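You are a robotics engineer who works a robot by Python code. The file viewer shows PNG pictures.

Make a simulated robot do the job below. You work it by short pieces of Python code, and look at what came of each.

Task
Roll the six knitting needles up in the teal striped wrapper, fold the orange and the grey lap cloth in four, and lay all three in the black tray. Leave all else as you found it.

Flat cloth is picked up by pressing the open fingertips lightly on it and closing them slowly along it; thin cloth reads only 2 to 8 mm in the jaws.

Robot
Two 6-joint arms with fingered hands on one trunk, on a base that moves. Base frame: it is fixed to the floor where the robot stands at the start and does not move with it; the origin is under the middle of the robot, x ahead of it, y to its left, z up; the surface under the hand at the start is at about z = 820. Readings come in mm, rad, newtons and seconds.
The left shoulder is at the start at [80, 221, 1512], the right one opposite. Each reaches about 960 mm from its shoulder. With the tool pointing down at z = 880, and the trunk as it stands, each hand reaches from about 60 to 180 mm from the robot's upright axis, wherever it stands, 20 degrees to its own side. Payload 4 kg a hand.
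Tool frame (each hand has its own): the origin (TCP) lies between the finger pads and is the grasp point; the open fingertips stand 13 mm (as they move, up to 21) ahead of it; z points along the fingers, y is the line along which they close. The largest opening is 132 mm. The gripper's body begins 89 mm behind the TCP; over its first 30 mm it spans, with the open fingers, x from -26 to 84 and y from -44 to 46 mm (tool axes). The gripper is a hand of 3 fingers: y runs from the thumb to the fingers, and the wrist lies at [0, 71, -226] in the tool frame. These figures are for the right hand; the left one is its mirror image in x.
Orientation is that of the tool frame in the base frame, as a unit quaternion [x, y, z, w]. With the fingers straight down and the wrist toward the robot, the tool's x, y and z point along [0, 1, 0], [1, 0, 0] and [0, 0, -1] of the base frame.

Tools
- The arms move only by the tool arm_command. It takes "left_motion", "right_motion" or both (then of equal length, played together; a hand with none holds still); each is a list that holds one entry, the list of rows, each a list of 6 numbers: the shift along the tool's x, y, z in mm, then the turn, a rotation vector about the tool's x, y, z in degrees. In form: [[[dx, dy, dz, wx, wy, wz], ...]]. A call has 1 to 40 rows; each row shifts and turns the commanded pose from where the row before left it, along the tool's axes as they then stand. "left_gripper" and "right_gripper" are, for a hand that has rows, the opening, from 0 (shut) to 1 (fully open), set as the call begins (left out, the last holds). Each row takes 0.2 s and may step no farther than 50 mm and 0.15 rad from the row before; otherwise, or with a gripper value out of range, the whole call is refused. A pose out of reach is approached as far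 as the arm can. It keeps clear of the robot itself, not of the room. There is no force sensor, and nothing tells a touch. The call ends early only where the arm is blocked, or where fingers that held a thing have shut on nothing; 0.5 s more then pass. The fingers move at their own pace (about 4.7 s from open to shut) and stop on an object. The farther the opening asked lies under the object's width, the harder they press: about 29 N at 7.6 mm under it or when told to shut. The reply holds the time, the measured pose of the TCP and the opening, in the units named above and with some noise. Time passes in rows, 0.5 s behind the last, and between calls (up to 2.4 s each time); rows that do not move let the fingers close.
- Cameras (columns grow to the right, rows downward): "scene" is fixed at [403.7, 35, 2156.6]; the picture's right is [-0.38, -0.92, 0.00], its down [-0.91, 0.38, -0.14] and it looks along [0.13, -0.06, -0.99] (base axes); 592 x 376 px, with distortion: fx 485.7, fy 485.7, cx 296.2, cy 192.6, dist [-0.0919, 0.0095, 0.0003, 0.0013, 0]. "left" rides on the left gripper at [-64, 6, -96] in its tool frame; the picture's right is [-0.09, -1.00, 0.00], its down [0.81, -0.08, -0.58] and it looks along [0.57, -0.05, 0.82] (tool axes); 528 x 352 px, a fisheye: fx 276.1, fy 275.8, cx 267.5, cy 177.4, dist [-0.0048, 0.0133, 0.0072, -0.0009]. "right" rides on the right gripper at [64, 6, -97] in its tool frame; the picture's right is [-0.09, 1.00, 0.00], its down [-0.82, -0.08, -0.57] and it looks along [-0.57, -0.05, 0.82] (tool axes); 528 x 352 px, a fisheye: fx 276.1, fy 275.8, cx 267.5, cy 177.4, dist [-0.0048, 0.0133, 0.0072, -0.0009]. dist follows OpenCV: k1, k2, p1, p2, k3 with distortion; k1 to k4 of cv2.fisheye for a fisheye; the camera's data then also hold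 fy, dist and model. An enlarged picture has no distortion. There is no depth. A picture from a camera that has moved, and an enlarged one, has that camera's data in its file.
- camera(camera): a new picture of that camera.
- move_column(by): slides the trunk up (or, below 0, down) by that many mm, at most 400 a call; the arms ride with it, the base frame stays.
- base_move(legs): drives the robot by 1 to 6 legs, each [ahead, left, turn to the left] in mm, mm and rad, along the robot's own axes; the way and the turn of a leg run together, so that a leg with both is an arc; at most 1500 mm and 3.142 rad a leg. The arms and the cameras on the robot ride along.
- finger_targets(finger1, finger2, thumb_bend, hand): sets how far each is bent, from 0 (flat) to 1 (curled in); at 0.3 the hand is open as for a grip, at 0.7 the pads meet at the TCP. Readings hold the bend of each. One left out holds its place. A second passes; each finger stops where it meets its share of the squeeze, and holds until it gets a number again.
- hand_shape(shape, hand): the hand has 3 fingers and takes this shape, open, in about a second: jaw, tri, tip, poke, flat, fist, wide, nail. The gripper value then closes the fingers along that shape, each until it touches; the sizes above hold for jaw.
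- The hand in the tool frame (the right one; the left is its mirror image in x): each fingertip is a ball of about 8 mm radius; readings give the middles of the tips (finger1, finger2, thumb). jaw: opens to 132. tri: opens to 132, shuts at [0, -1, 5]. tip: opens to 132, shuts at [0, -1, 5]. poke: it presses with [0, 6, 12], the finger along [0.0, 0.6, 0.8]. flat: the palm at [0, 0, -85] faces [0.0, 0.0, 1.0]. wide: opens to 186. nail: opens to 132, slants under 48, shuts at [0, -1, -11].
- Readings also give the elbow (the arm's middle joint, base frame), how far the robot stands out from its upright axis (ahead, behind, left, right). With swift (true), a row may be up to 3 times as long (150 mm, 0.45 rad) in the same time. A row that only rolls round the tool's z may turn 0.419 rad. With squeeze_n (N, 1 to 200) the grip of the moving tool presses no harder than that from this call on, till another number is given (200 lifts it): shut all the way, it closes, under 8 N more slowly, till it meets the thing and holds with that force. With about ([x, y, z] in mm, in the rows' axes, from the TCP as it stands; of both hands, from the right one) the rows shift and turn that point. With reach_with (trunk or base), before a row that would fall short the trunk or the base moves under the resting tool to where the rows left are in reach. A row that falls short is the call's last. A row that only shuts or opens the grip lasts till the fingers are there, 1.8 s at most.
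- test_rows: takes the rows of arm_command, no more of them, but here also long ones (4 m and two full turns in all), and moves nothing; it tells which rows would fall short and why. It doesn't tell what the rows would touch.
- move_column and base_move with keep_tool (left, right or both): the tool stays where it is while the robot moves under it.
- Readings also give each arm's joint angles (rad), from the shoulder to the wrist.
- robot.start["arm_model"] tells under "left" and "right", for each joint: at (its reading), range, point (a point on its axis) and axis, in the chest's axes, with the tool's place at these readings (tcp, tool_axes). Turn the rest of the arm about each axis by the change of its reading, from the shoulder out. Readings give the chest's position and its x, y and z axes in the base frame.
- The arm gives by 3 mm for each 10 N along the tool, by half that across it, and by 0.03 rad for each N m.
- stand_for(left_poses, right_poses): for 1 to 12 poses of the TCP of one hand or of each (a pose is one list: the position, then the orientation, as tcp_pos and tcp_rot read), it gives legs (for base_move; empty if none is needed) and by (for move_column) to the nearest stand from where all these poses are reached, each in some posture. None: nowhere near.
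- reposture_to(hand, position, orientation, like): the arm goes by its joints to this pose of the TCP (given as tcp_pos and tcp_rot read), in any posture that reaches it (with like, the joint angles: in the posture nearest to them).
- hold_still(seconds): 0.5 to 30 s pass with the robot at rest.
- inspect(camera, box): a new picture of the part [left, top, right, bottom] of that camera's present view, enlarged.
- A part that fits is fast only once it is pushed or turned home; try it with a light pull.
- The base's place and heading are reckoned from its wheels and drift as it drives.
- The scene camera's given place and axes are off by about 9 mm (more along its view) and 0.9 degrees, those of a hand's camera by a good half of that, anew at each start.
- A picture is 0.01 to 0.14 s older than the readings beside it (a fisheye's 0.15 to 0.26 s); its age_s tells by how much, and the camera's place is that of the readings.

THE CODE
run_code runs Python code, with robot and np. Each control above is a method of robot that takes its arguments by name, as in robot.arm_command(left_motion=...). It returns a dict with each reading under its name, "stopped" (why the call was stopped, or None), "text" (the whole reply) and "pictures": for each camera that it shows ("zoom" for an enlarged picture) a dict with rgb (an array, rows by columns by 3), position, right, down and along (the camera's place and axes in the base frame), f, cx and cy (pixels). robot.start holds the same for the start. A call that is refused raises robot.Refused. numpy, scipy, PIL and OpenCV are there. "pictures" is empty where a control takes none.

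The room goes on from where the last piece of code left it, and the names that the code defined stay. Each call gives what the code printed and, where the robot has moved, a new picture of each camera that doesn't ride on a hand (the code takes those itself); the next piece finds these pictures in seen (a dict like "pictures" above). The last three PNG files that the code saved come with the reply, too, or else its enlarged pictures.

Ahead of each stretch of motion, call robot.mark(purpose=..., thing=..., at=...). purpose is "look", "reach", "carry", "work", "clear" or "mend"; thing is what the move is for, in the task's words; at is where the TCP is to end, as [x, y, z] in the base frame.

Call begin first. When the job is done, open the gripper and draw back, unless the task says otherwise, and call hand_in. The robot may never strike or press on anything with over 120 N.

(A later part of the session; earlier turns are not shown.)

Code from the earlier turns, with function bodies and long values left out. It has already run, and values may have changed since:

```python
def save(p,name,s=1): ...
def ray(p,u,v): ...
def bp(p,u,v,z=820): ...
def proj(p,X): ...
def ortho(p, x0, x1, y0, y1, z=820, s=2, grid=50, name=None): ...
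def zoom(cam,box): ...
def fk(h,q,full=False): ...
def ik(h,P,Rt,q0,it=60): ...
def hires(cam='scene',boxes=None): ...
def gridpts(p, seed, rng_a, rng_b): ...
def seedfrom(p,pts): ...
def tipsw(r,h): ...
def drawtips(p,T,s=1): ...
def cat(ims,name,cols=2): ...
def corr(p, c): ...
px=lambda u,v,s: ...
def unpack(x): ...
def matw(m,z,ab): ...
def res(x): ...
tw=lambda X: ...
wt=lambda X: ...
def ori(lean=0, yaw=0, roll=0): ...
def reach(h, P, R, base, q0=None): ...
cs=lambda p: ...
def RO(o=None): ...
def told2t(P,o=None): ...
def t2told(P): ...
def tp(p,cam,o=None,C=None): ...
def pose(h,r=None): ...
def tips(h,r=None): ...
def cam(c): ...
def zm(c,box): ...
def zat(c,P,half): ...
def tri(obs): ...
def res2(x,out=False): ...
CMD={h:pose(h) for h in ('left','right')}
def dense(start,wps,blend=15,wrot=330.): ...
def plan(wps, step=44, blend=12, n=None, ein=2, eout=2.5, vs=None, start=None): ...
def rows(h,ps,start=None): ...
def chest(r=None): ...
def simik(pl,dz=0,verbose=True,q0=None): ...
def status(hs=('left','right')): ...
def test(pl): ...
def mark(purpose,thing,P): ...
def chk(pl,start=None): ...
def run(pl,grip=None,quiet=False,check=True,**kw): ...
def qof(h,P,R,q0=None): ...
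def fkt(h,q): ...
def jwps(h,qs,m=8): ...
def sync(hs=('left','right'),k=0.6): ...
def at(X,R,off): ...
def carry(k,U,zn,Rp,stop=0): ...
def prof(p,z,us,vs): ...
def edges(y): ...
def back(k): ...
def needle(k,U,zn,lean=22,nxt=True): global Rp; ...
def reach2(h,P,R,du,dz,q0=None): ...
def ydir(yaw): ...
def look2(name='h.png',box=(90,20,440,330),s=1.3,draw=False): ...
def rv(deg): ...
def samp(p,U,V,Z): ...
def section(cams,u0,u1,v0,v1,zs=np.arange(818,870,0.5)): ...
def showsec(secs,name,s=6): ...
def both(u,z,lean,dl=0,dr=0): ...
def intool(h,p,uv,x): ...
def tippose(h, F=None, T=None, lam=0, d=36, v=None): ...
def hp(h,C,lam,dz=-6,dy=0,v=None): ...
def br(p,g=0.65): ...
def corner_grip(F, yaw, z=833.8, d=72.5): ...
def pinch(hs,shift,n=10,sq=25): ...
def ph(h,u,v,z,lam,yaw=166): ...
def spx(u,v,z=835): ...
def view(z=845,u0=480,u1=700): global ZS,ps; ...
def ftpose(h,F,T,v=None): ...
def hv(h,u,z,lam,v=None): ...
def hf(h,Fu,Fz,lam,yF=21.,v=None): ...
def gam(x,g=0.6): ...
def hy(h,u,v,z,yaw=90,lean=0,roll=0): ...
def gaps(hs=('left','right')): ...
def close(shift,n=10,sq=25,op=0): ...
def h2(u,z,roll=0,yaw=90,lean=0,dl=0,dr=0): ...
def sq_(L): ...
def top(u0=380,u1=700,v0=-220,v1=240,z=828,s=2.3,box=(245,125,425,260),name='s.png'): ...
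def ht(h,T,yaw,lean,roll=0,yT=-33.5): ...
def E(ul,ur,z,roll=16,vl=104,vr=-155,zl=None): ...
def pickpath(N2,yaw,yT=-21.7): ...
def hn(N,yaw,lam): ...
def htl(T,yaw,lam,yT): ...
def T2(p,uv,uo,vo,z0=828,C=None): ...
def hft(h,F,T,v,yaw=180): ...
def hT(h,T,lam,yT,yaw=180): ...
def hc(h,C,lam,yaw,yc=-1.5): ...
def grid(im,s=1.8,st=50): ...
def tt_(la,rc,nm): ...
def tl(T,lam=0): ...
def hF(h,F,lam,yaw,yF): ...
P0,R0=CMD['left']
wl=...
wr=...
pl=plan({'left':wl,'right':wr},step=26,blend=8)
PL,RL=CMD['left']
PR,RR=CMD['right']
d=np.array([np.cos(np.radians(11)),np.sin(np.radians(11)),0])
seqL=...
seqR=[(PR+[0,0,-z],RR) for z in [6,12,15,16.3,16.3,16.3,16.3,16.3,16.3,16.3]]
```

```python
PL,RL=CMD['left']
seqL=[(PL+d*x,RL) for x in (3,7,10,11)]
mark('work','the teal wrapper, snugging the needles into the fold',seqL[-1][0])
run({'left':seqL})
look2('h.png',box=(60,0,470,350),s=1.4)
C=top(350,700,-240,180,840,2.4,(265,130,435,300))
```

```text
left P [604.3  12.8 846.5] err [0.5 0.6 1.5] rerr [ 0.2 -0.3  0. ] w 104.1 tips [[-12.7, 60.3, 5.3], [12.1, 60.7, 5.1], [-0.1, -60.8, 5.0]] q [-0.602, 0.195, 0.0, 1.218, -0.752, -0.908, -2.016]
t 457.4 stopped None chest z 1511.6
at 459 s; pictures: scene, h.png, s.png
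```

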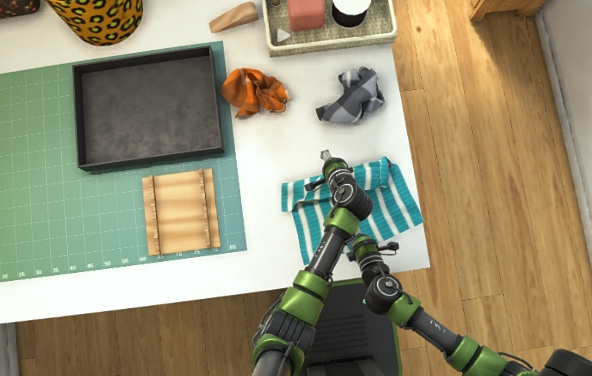

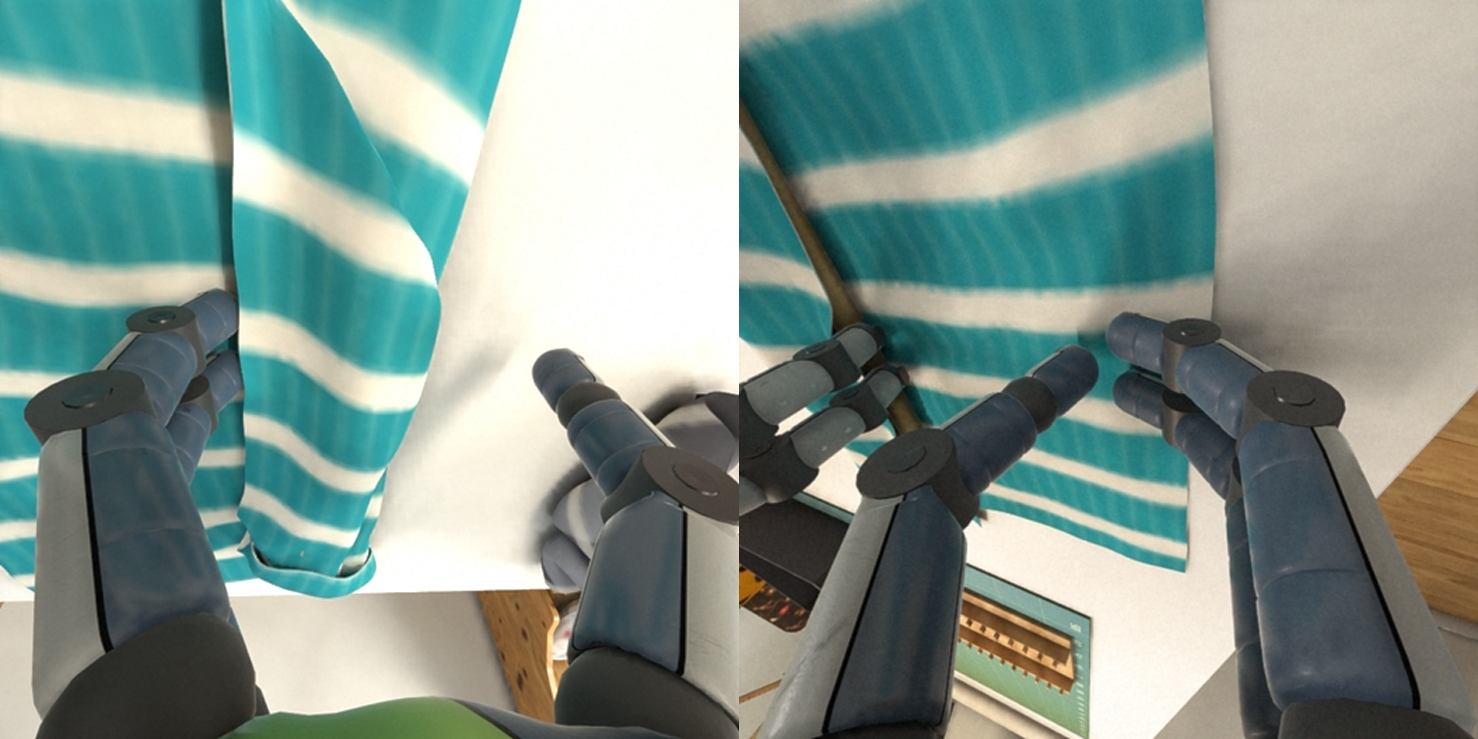

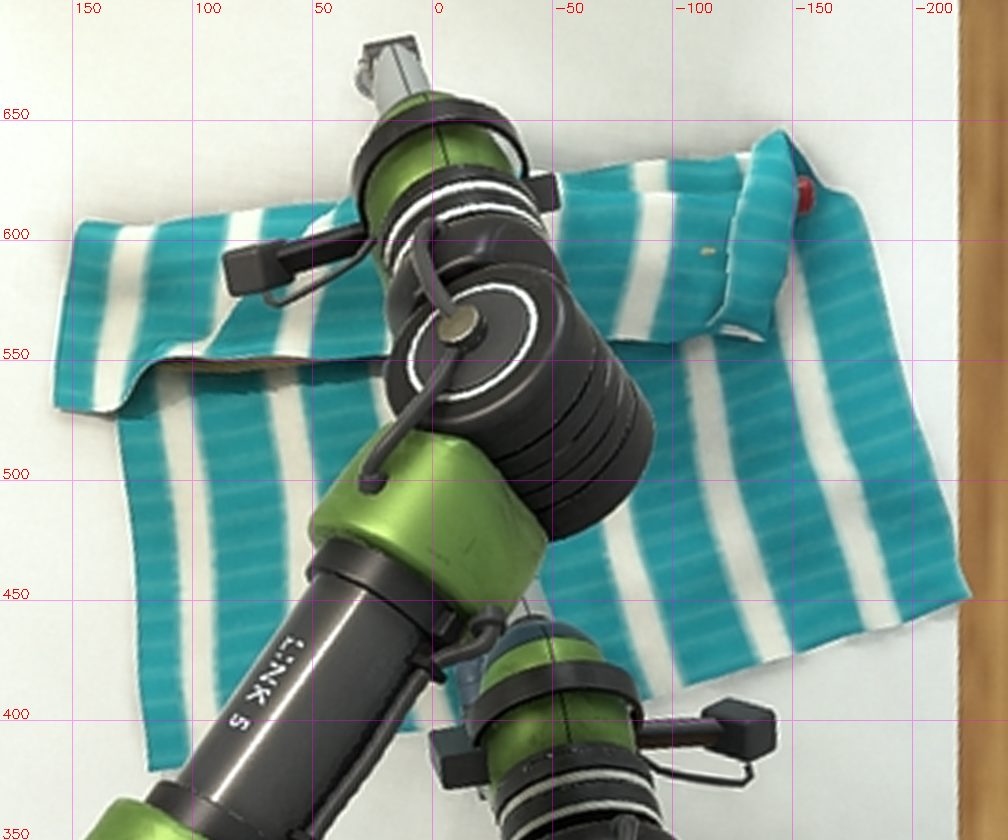

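```python
PL,RL=CMD['left']; PR,RR=CMD['right']
wl=[(PL-d*16+[0,0,7],RL),(PL-d*36+[0,0,42],RL),hy('left',470,72,885,171,-3),hy('left',427,80,858,172,0)]
wr=[(PR+[0,-3,16],RR),hy('right',440,-85,872,185,-12),hy('right',465,-145,872,180,-3),hy('right',471,-155,858,179,0)]
mark('reach','the teal wrapper, near edge',wl[-1][0]-[0,0,24])
pl=plan({'left':wl,'right':wr},step=26,blend=7,vs=[0.5,1,1,1])
print(len(pl['left']))
run(pl,{'left':44,'right':44})
ps=look2('h.png',box=(100,20,430,350),s=1.4)
C=top(350,700,-240,180,840,2.4,(265,130,435,300))
pL=cam('left'); pR=cam('right')
oa=ortho(pL,360,500,20,150,z=823,s=4,grid=10); ob=ortho(pR,400,540,-230,-100,z=823,s=4,grid=10)
cat([oa,ob],'o.png',2); print(tips('left'),tips('right'))
```

```text
13
left P [427.1  81.2 858.7] err [0.1 1.2 0.7] rerr [ 0.1 -0.3 -0.1] w 44.7 tips [[-12.0, 29.7, 5.6], [12.2, 31.8, 5.2], [0.3, -31.3, 3.8]] q [-0.679, -0.267, 0.0, 1.785, -0.572, -1.072, -2.154]
right P [ 468.8 -154.3  860.5] err [-2.2  0.7  2.5] rerr [0.1 0.2 0. ] w 43.2 tips [[12.1, 30.1, 5.1], [-11.8, 29.8, 4.8], [-1.0, -30.5, 3.9]] q [-0.166, -0.302, 0.0, 1.82, -0.15, -0.836, -2.906]
t 461.8 stopped None chest z 1511.6
[[396.086  89.072 852.937]
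 [397.31   64.812 853.316]
 [458.184  85.221 855.077]] [[ 438.468 -165.868  855.468]
 [ 439.167 -141.977  855.824]
 [ 499.281 -153.782  856.505]]
at 462 s; pictures: scene, h.png, s.png, o.png
```

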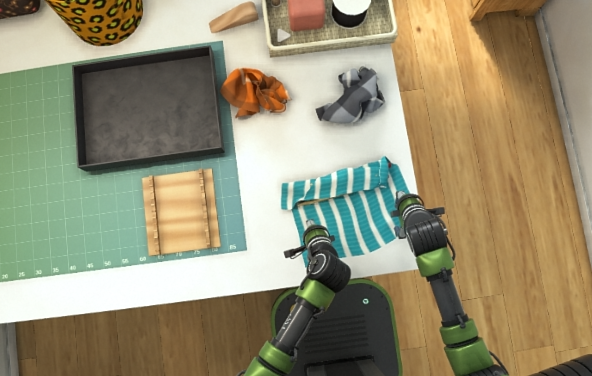

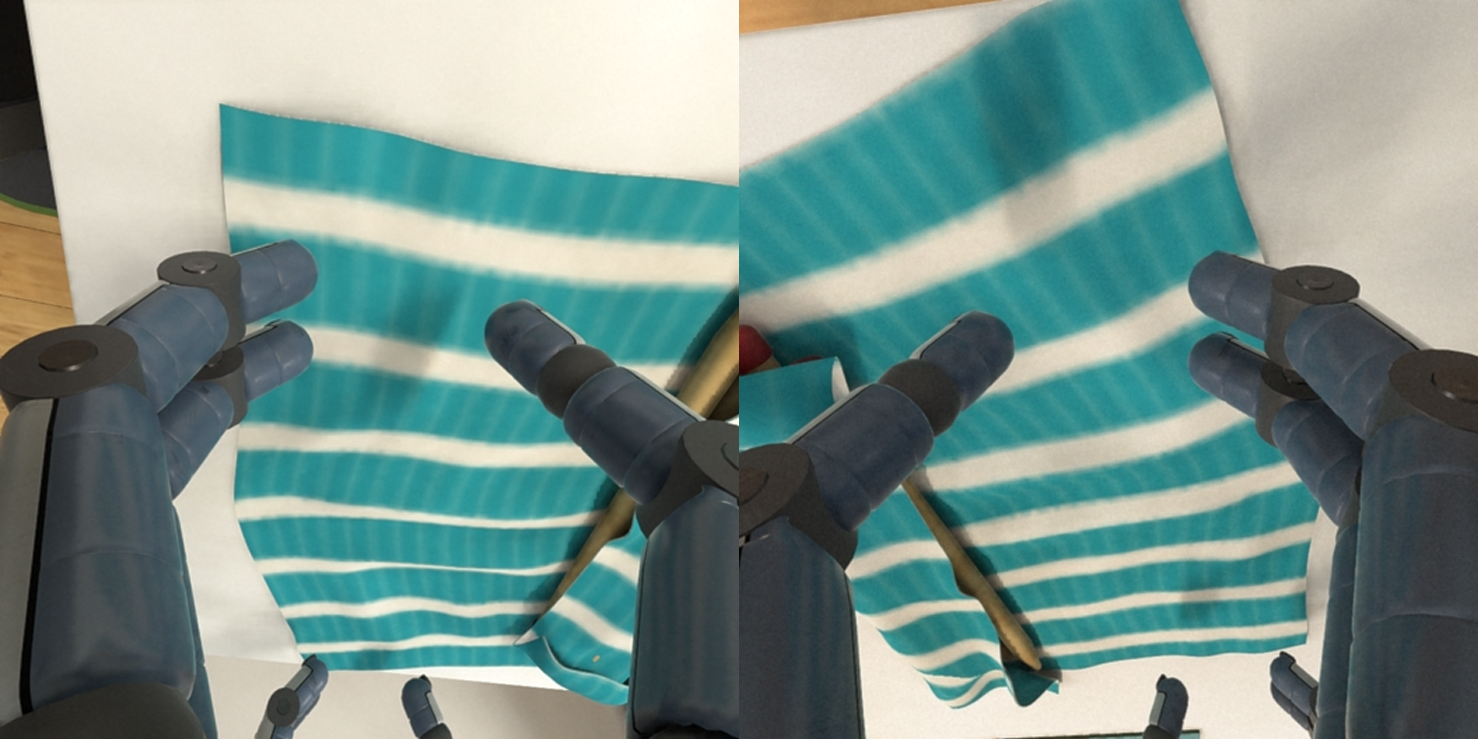

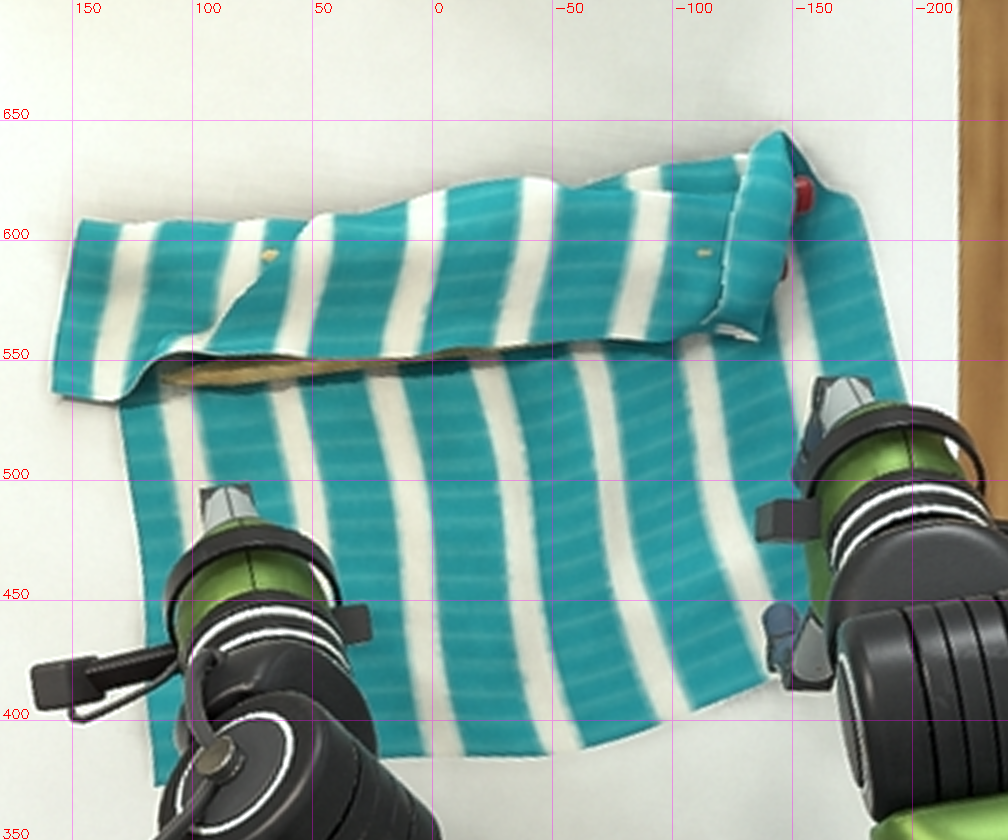

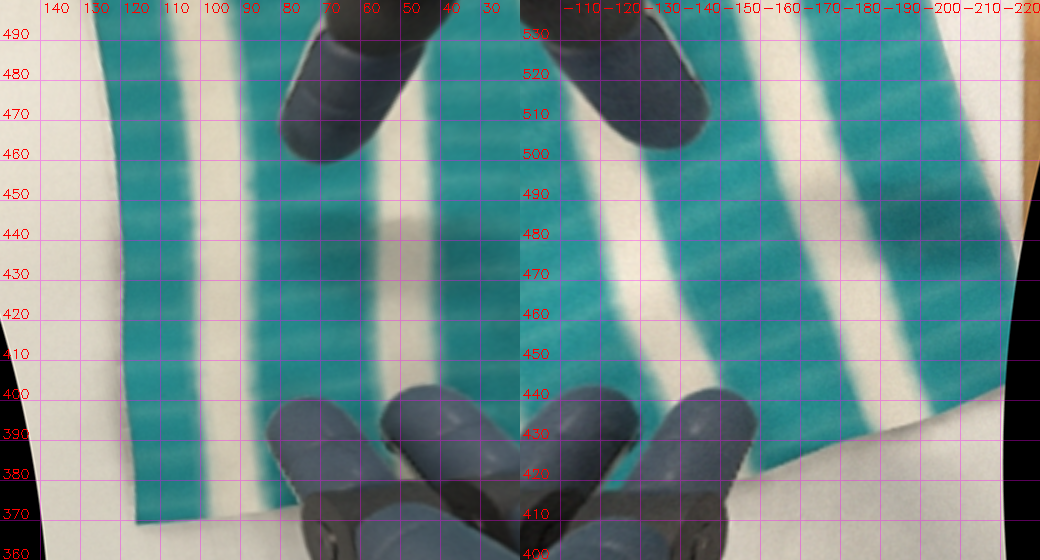

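```python
tL=hy('left',419.5,79,833.4,173,0); tR=hy('right',472,-155,832.1,179,0)
mark('reach','the teal wrapper, near edge',tL[0])
run(plan({'left':[tL],'right':[tR]},n=4))
print(tips('left'),tips('right'))
mark('work','the teal wrapper, near edge',tL[0]+[22,0,0])
close({'left':(22,2.5,0),'right':(22,-0.4,0)},n=9,sq=20)
look2('h.png',box=(170,80,370,280),s=1.0)
```

```text
left P [419.9  79.7 835.2] err [0.4 0.7 1.8] rerr [ 0.1 -0.1 -0. ] w 44.1 tips [[-12.0, 29.7, 5.6], [11.9, 31.1, 4.2], [0.3, -31.3, 3.8]] q [-0.695, -0.267, 0.0, 1.716, -0.592, -1.018, -2.112]
right P [ 469.8 -154.4  835.1] err [-2.2  0.6  3. ] rerr [0.1 0.1 0. ] w 43.2 tips [[12.1, 30.1, 5.1], [-11.8, 29.8, 4.8], [-1.0, -30.5, 3.9]] q [-0.164, -0.284, 0.0, 1.731, -0.157, -0.764, -2.896]
t 463.7 stopped None chest z 1511.7
[[388.928  88.036 829.58 ]
 [390.433  64.14  830.941]
 [450.967  83.214 831.44 ]] [[ 439.45  -166.016  830.034]
 [ 440.149 -142.124  830.362]
 [ 500.262 -153.928  831.152]]
left P [441.7  82.1 836.2] err [0.2 0.6 2.8] rerr [ 0.1 -0.2 -0. ] w 0.0 tips [[-11.6, 7.3, 6.0], [12.0, 12.7, 4.7], [-0.1, -6.1, 4.8]] q [-0.639, -0.227, 0.0, 1.686, -0.569, -0.993, -2.168]
right P [ 491.6 -154.8  836. ] err [-2.4  0.6  3.9] rerr [ 0.2  0.1 -0.1] w 0.0 tips [[12.1, 7.5, 6.4], [-11.9, 5.9, 6.4], [0.2, -8.0, 4.3]] q [-0.15, -0.23, 0.0, 1.688, -0.141, -0.771, -2.916]
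t 466.0 stopped None chest z 1511.6
gaps {'left': (np.float64(13.4), np.float64(18.8)), 'right': (np.float64(15.5), np.float64(13.9))}
at 467 s; pictures: scene, h.png
```

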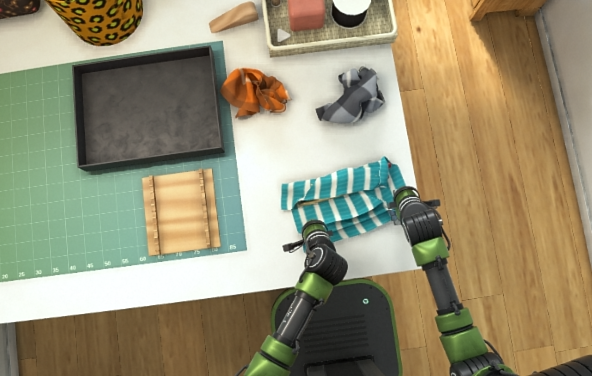

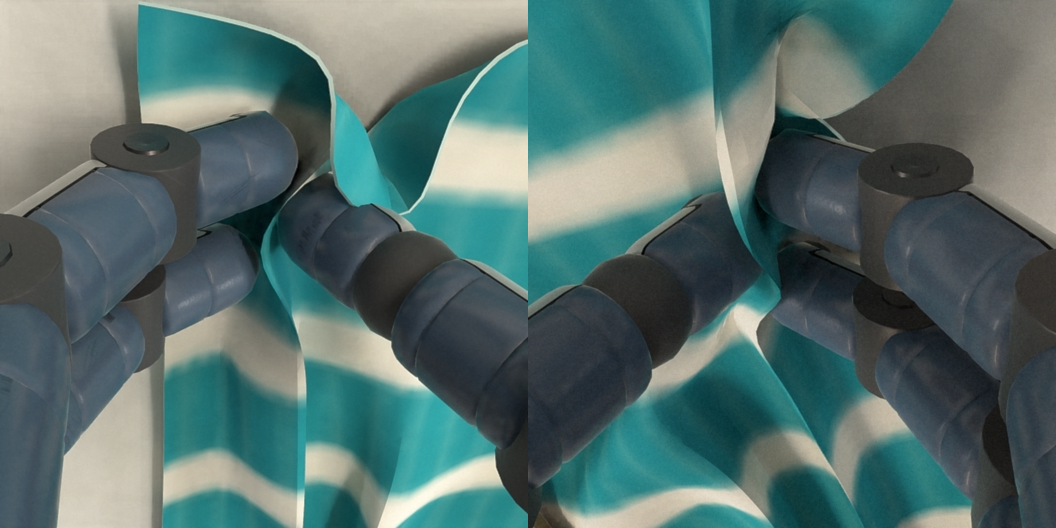

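```python
wl=[hc('left',(450,82,852),2,-173),hc('left',(474,85,888),5,-173),hc('left',(512,89,913),9,-173),hc('left',(556,93,917),14,-173),hc('left',(592,96,898),18,-173)]
wr=[hc('right',(498,-153,848),2,179),hc('right',(517,-151,876),5,180),hc('right',(546,-148,896),9,181),hc('right',(576,-144,899),14,182),hc('right',(597,-141,889),18,183)]
mark('work','the teal wrapper, loose end over the bundle',hc('left',(619,98,860),20,-173)[0])
pl=plan({'left':wl,'right':wr},step=20,blend=6,eout=1.5)
print(len(pl['left']))
run(pl)
print(gaps(('left','right')))
look2('h.png',box=(90,20,420,350),s=1.4)
C=top(430,760,-230,180,845,2.4,(265,110,425,280))
```

```text
12
right hand would fall short row 8, 10 (row 8: joint 6 at its end (1 is at the shoulder); short by 14.0 mm and 0.035 rad; no clear posture reaches the last pose from here; it does with the base 0.0 mm ahead and 100.0 to the left; it does with the tool turned by [-0.209, -0.14, 0.052] rad about the base axes; with reach_with the robot looks for a place from which the rows are in reach)
Traceback (most recent call last):
  File "code173", line 6, in <module>
    run(pl)
    ~~~^^^^
  File "code16", line 11, in run
    if check and not chk(pl): raise RuntimeError('would fall short')
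                              ^^^^^^^^^^^^^^^^^^^^^^^^^^^^^^^^^^^^^^
RuntimeError: would fall short
at 467 s; pictures: scene
```

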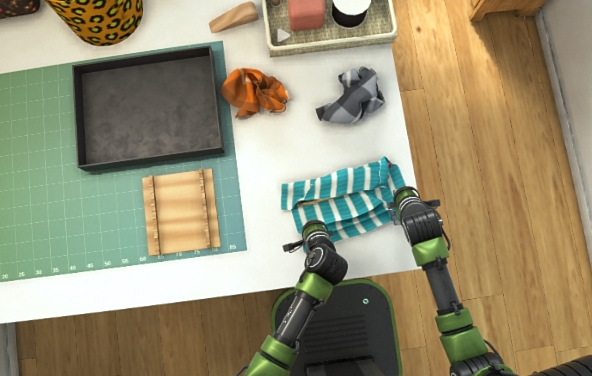

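```python
wr=[hc('right',(498,-153,848),2,179),hc('right',(517,-151,876),5,179),hc('right',(546,-148,896),9,179),hc('right',(576,-144,899),14,179),hc('right',(597,-141,889),18,179)]
pl=plan({'left':wl,'right':wr},step=20,blend=6,eout=1.5)
print(len(pl['left']))
run(pl)
print(gaps(('left','right')))
look2('h.png',box=(90,20,420,350),s=1.4)
C=top(430,760,-230,180,845,2.4,(265,110,425,280))
```

```text
12
left P [591.8  97.5 904.5] err [-0.2  1.5  1.9] rerr [ 0.  -0.4  0.1] w 0.0 tips [[-12.1, 6.6, 4.9], [11.4, 7.2, 4.1], [-0.3, -3.9, 4.2]] q [-0.312, 0.25, 0.0, 1.386, -0.173, -1.281, -2.676]
right P [ 594.7 -141.2  895.5] err [-2.2 -0.2  1.9] rerr [ 0.4  0.1 -0.1] w 0.0 tips [[12.7, 4.9, 6.3], [-11.9, 5.9, 6.4], [0.1, -6.7, 4.6]] q [-0.122, 0.216, 0.0, 1.405, -0.047, -1.239, -3.002]
t 469.7 stopped None chest z 1511.6
{'left': (np.float64(10.5), np.float64(11.1)), 'right': (np.float64(11.6), np.float64(12.6))}
at 471 s; pictures: scene, h.png, s.png
```

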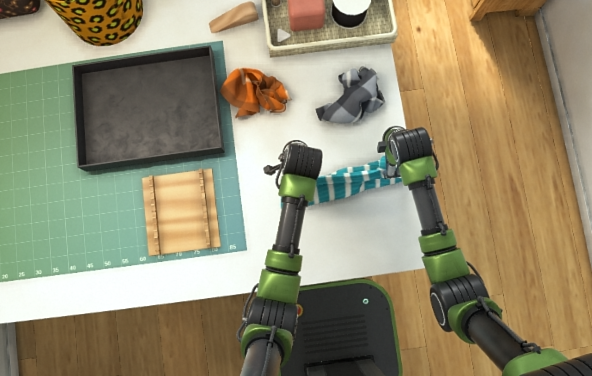

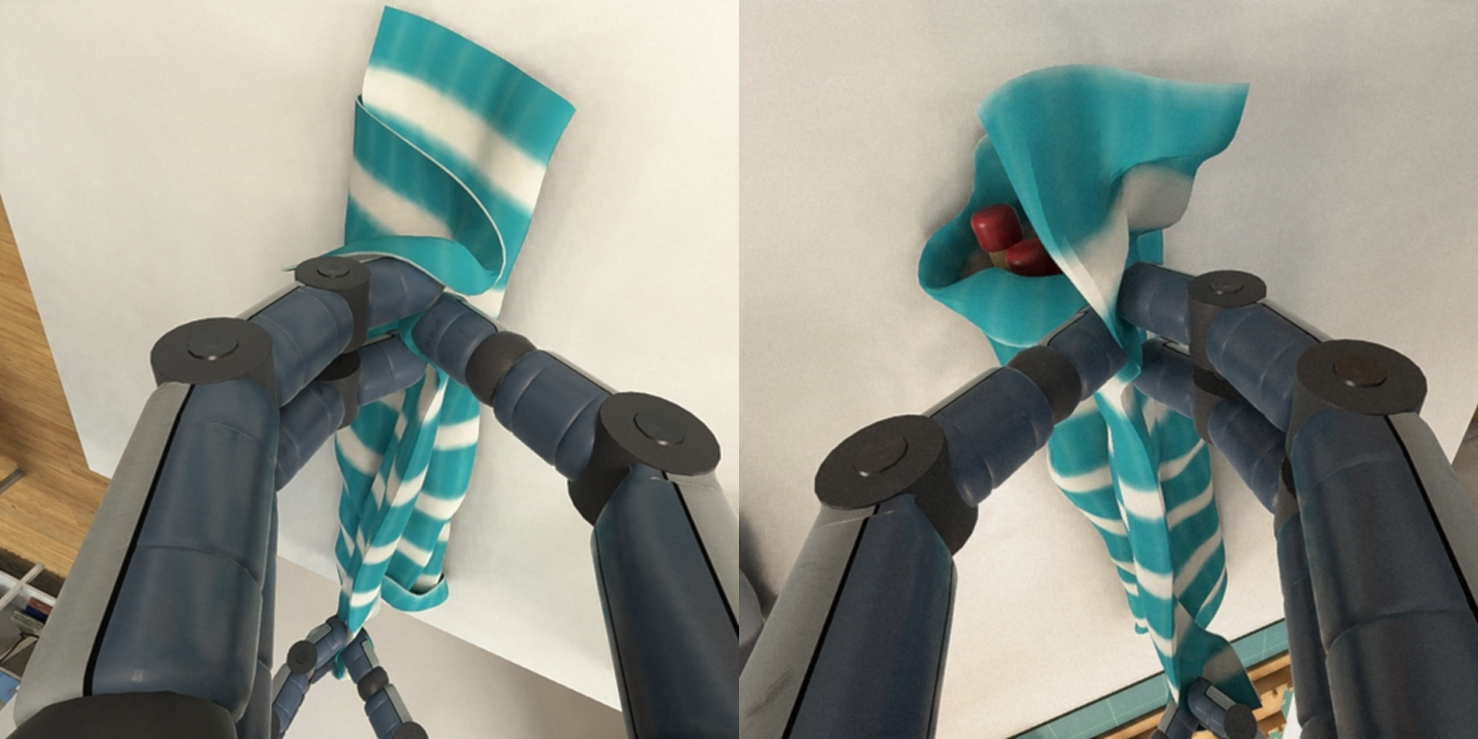

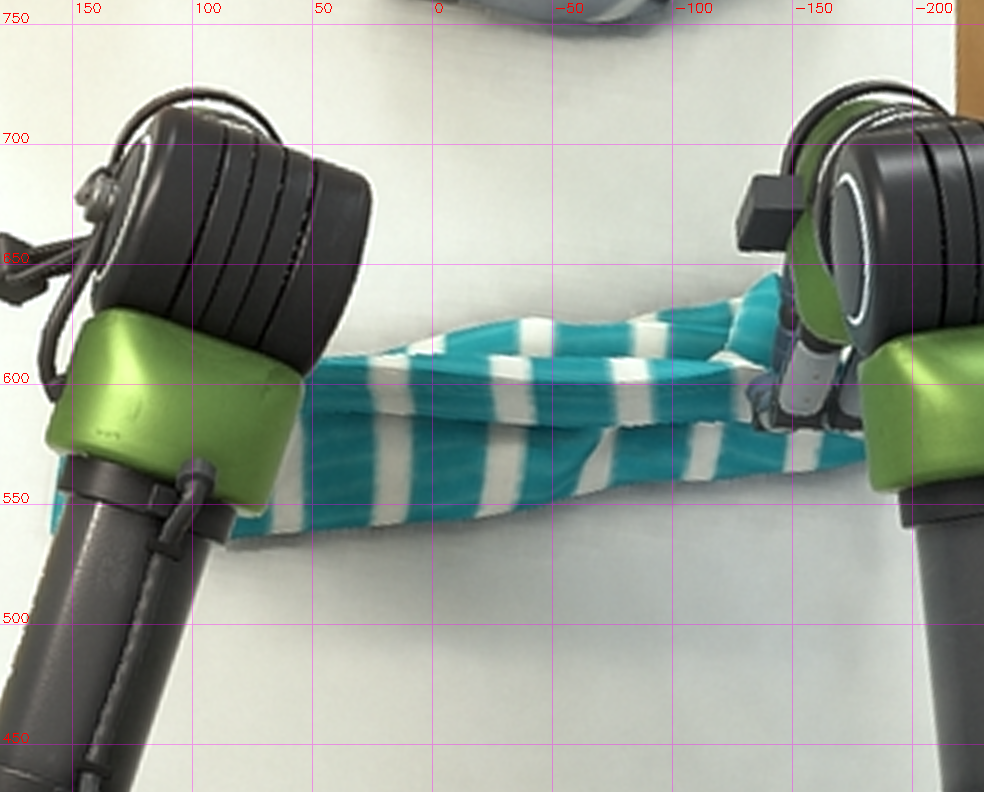

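```python
wl=[hc('left',(615,98,881),20,-173),hc('left',(633,100,856),22,-173)]
wr=[hc('right',(617,-139,881),20,179),hc('right',(634,-137,867),22,179)]
mark('work','the teal wrapper, loose end over the bundle',wl[-1][0])
pl=plan({'left':wl,'right':wr},step=12,blend=6,ein=1.5,eout=1.5)
print(len(pl['left']))
run(pl)
print(gaps(('left','right')))
look2('h.png',box=(90,20,420,350),s=1.4)
C=top(430,760,-230,180,845,2.4,(265,110,425,280))
```

```text
7
left P [634.4 100.9 862.3] err [1.2 0.9 1.7] rerr [ 0.2 -0.5  0.1] w 0.0 tips [[-12.1, 6.6, 4.9], [12.3, 6.1, 3.1], [-0.3, -3.9, 4.2]] q [-0.267, 0.443, 0.0, 0.974, -0.14, -1.121, -2.7]
right P [ 632.3 -136.5  872.9] err [-2.   0.5  1.3] rerr [ 0.2 -0.1 -0.1] w 0.0 tips [[12.7, 4.9, 6.3], [-11.9, 5.9, 6.4], [0.1, -6.7, 4.6]] q [-0.12, 0.389, 0.0, 1.091, -0.04, -1.166, -3.002]
t 473.3 stopped None chest z 1511.6
{'left': (np.float64(10.5), np.float64(10.0)), 'right': (np.float64(11.6), np.float64(12.6))}
at 473 s; pictures: scene, h.png, s.png
```

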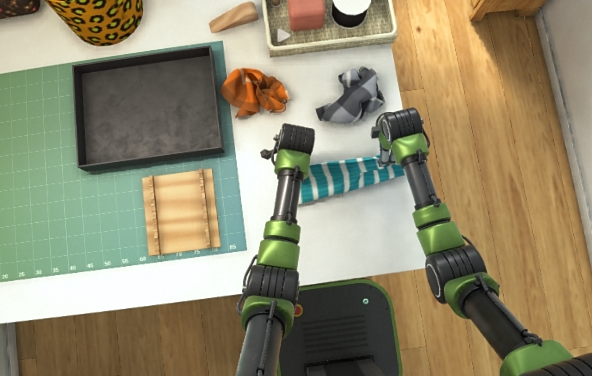

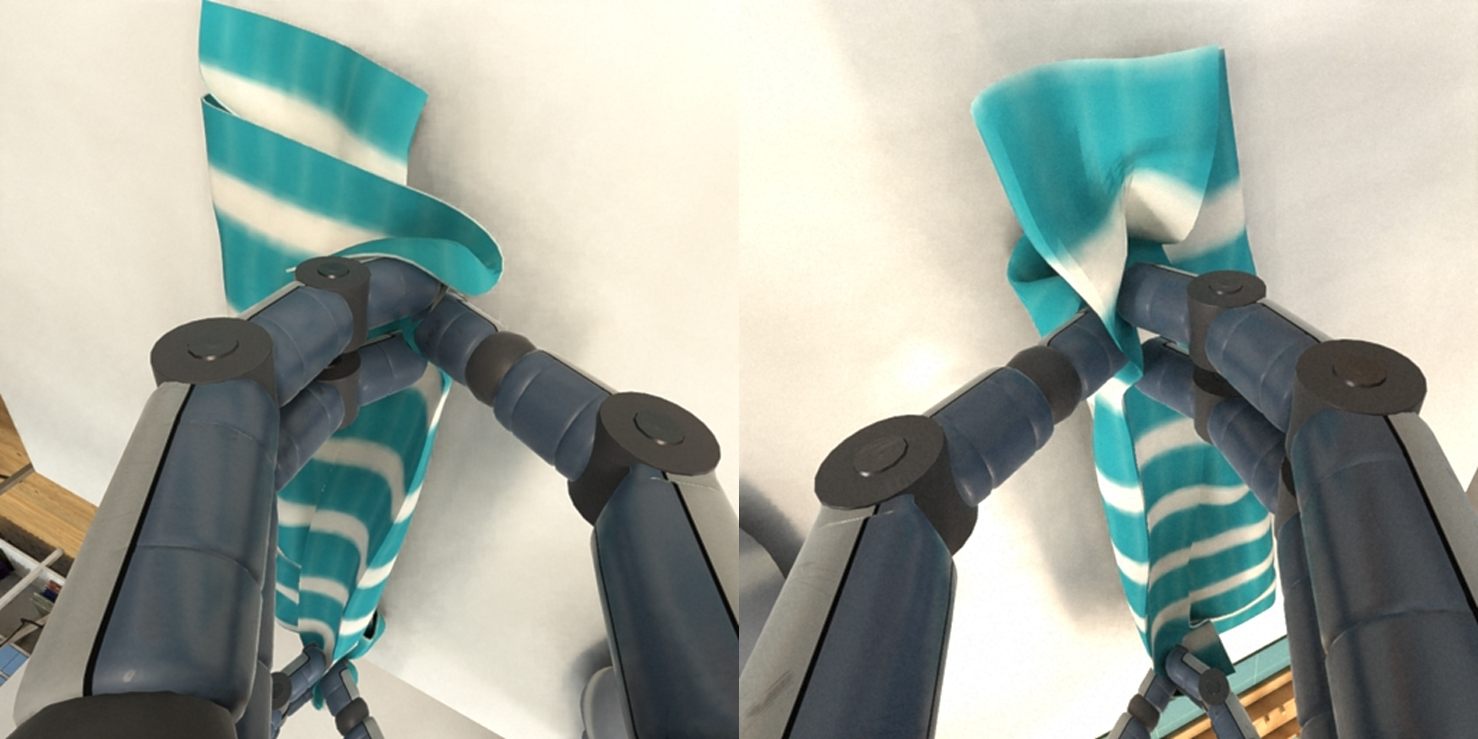

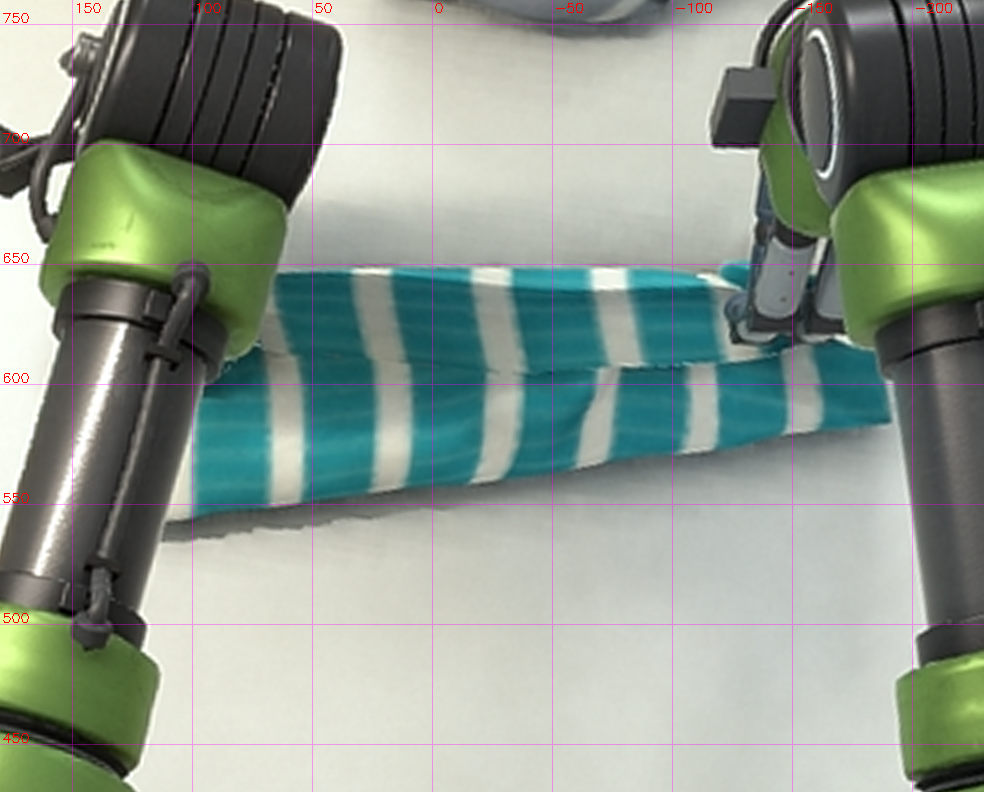

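```python
FL=CMD['left'][0]+CMD['left'][1]@np.array([0,6.3,4.9]); FR=CMD['right'][0]+CMD['right'][1]@np.array([0,5.4,4.9]); print(FL,FR)
n=9; sl=[];sr=[]
for k in range(1,n+1):
    yF=min(6+2.8*max(k-1,0),28); lam=22-22*k/n; bk=min(k,5)/5
    sl.append(hF('left',FL+[-8*bk,0,3*bk],lam,-173,yF)); sr.append(hF('right',FR+[-8*bk,0,3*bk],lam,179,yF))
mark('clear','the teal wrapper, loose end',sl[-1][0])
run({'left':sl,'right':sr},{'left':40,'right':40},squeeze_n=25)
look2('h.png',box=(90,20,420,350),s=1.4)
C=top(430,760,-230,180,845,2.4,(265,110,425,280))
```

```text
[625.636  99.096 858.458] [ 627.416 -136.885  869.121]
left P [646.5 103.4 868.1] err [1.1 0.9 1.7] rerr [-0.1 -0.1 -0. ] w 39.9 tips [[-11.9, 29.4, 6.4], [12.4, 28.1, 5.1], [0.0, -29.4, 3.4]] q [-0.328, 0.22, 0.0, 1.288, -0.377, -0.894, -2.536]
right P [ 646.2 -137.1  878.2] err [-1.3  0.3  1.2] rerr [-0.   0.2  0. ] w 41.1 tips [[13.0, 28.3, 4.5], [-12.2, 28.9, 4.9], [-0.1, -28.6, 4.4]] q [-0.143, 0.166, 0.0, 1.391, -0.126, -0.869, -2.944]
t 475.9 stopped None chest z 1511.6
at 476 s; pictures: scene, h.png, s.png
```

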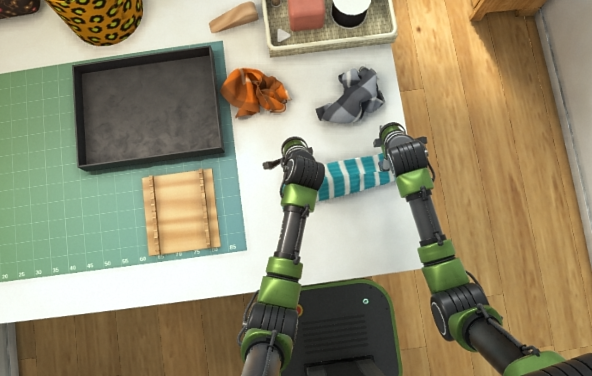

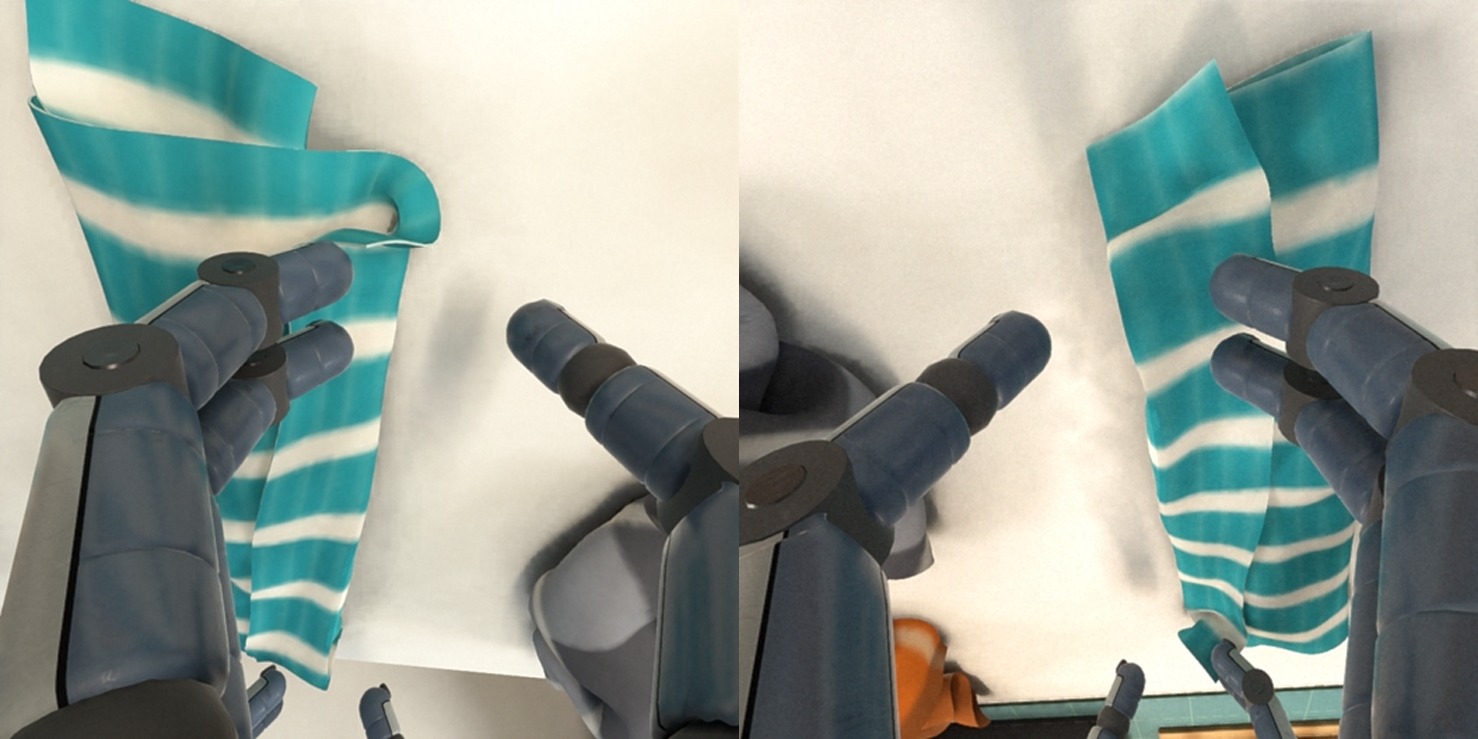

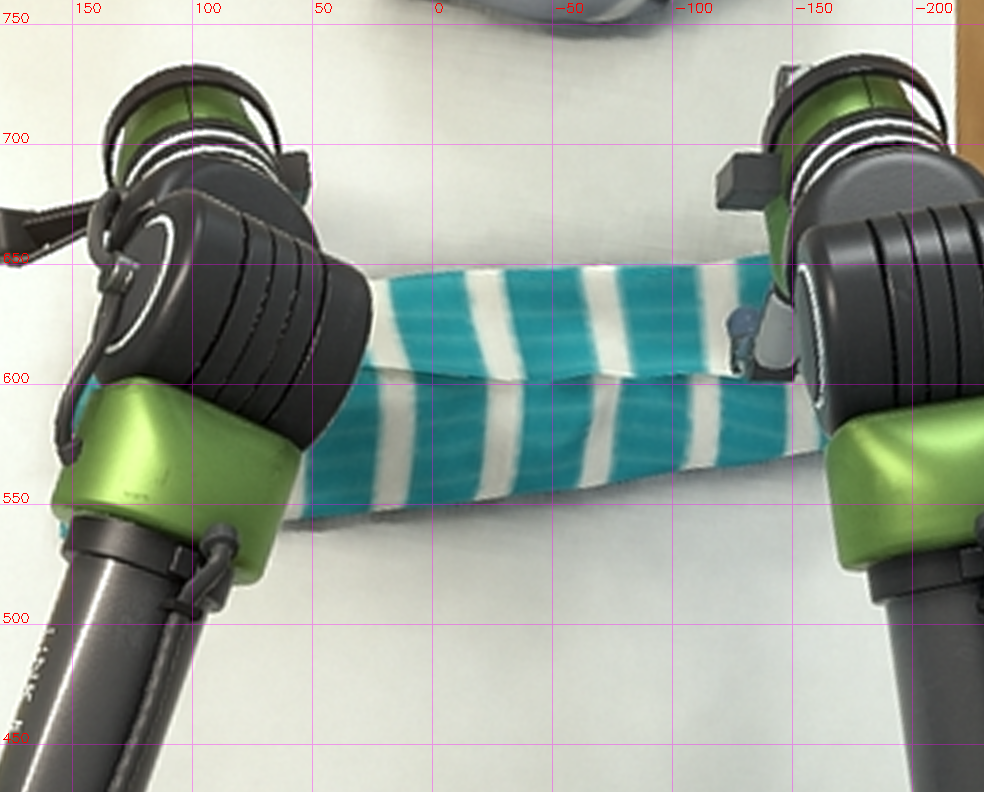

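```python
a=zm('left',[190,120,400,330]); c=zm('right',[230,100,440,310])
cat([grid(a['rgb'],1.7),grid(c['rgb'],1.7)],'z2.png',2)
C=zm('scene',[300,140,400,215])
print(a['position'],c['position'],tips('left'),tips('right'))
```

```text
[624.586 163.195 965.622] [ 636.315 -200.238  971.364] [[615.901 111.648 861.64 ]
 [620.133  87.686 862.973]
 [675.704 106.963 864.745]] [[ 617.63  -149.615  873.785]
 [ 617.449 -124.408  873.376]
 [ 674.741 -137.464  873.72 ]]
at 476 s; pictures: z2.png
```

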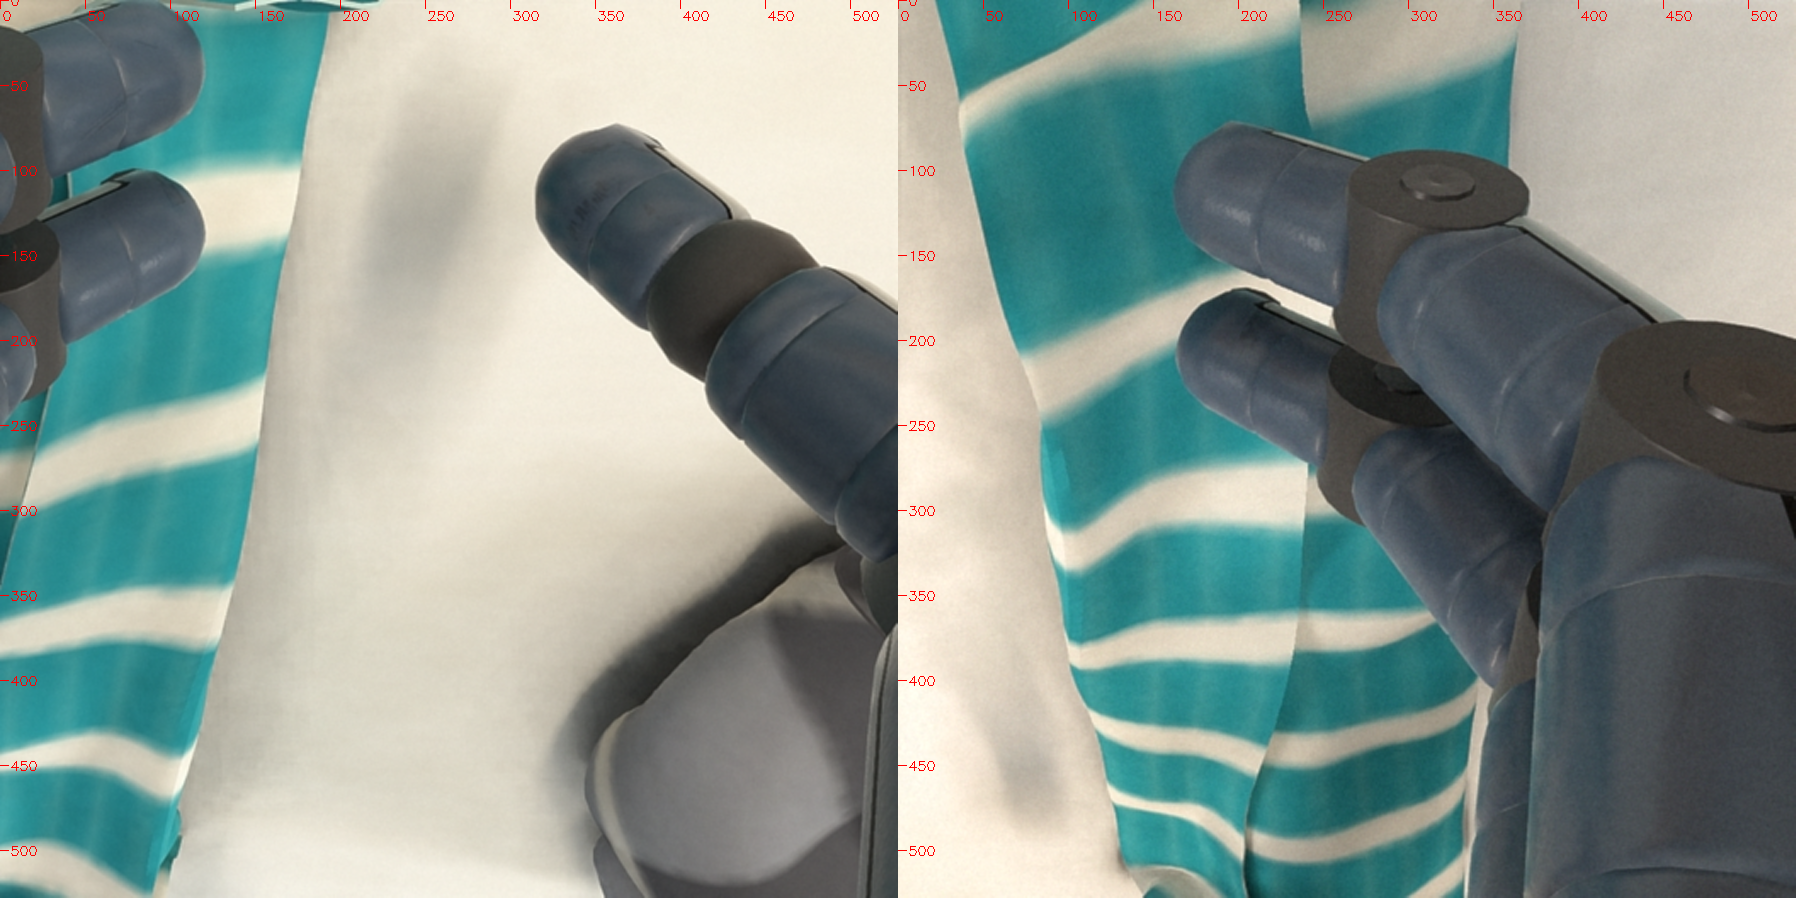

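```python
tt_((35,460),(1257,772),'edge s3 L'); tt_((22,508),(1266,748),'edge s3 R')
tt_((265,380),(1093,728),'crease s3 L'); tt_((258,440),(1085,708),'crease s3 R')
tt_((235,585),(1078,668),'crease s4 L'); tt_((220,638),(1070,645),'crease s4 R')
tt_((192,742),(1055,565),'crease s5 L'); tt_((175,800),(1046,515),'crease s5 R')
tt_((300,168),(1113,797),'crease s2 L'); tt_((290,238),(1110,785),'crease s2 R')
def tc(rc,uo,vo,nm):
    r=T2(c,((rc[0]-898)/1.7,rc[1]/1.7),uo,vo,845,C); print(nm,r[0].round(1),round(float(r[1][0]),1))
tc((1290,662),602,-24,'edge s4 L'); tc((1297,617),602,-38,'edge s4 R')
tc((1303,530),604,-70,'edge s5 L'); tc((1308,462),604,-84,'edge s5 R')
tc((1040,425),650,-110,'crease s6 L'); tc((1020,355),651,-126,'crease s6 R')
tc((1268,765),607,23,'outer s3 L at edge'); tc((1272,733),606,7,'outer s3 R at edge')
tc((1300,650),602,-22,'outer s4 L at edge'); tc((1300,613),602,-37,'outer s4 R at edge')
tc((1305,518),604,-63,'outer s5 L at edge')
```

```text
edge s3 L [605.7  23.2 846.4] 1.4
edge s3 R [604.2  11.3 847.6] 1.3
crease s3 L [644.5  31.6 826.5] 1.6
crease s3 R [645.7  18.  829.3] 1.5
crease s4 L [646.3 -13.8 840.1] 0.5
crease s4 R [646.3 -27.4 843.8] 1.2
crease s5 L [646.  -59.6 849.5] 1.6
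crease s5 R [645.5 -77.8 853.8] 2.0
crease s2 L [641.8  76.4 820.9] 1.4
crease s2 R [642.4  63.9 824.2] 1.2
edge s4 L [601.7 -23.4 849.1] 0.1
edge s4 R [601.1 -37.6 848.8] 0.1
edge s5 L [602.5 -68.6 853.9] 0.0
edge s5 R [602.1 -83.1 852. ] 0.3
crease s6 L [ 645.7 -106.5  863.3] 0.2
crease s6 R [ 646.7 -121.7  865.8] 0.0
outer s3 L at edge [605.   22.6 845.2] 0.7
outer s3 R at edge [604.5   6.9 846.5] 0.4
outer s4 L at edge [599.7 -22.5 846. ] 0.8
outer s4 R at edge [600.4 -37.  847.6] 0.4
outer s5 L at edge [601.1 -63.6 847. ] 1.0
at 476 s; pictures: none, as the robot has not moved
```

```python
def fr(F,yF=45,lam=0): return hF('right',np.array(F,float)+[1.5,0,-1.5],lam,180,yF)
def fl_(F,yF=45,lam=0): return hF('left',np.array(F,float)+[-0.5,-0.8,-1.3],lam,-175,yF)
wr=[fr((598,-120,879),33),fr((582,-101,870),38),fr((586,-97,857),42),fr((606,-95,857)),fr((630,-90,858)),fr((648,-76,857)),fr((645,-45,851)),fr((639,-12,843)),fr((636,8,839.5))]
wl=[fl_((610,101,875),33),fl_((602,108,885),38),fl_((598,116,888),42),fl_((597,122,888)),fl_((597,126,888)),fl_((597,130,888)),fl_((597,133,888)),fl_((597,135,888)),fl_((597,136,888))]
mark('work','the teal wrapper, turning the hem over',wr[-1][0])
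pl=plan({'left':wl,'right':wr},step=13,blend=4,ein=1,eout=1.5)
print(len(pl['left']))
run(pl,{'left':74,'right':74})
look2('h.png',box=(60,20,390,350),s=1.4)
C=top(430,760,-230,180,845,2.4,(265,110,425,280))
```

```text
19
left P [642.2 140.8 892.5] err [0.9 1.7 0.9] rerr [-0.2 -0.   0. ] w 73.8 tips [[-12.4, 44.9, 4.8], [12.1, 43.4, 4.4], [-0.1, -46.3, 3.9]] q [-0.248, 0.168, 0.0, 1.431, -0.271, -0.944, -2.71]
right P [681.2   8.7 845.6] err [-1.3  0.7  2.7] rerr [-0.   0.3 -0.1] w 73.5 tips [[11.3, 45.0, 5.6], [-12.1, 45.2, 4.7], [-0.3, -45.6, 4.9]] q [-0.415, 0.424, 0.0, 0.925, -0.387, -0.733, -2.527]
t 481.6 stopped None chest z 1511.6
at 482 s; pictures: scene, h.png, s.png
```

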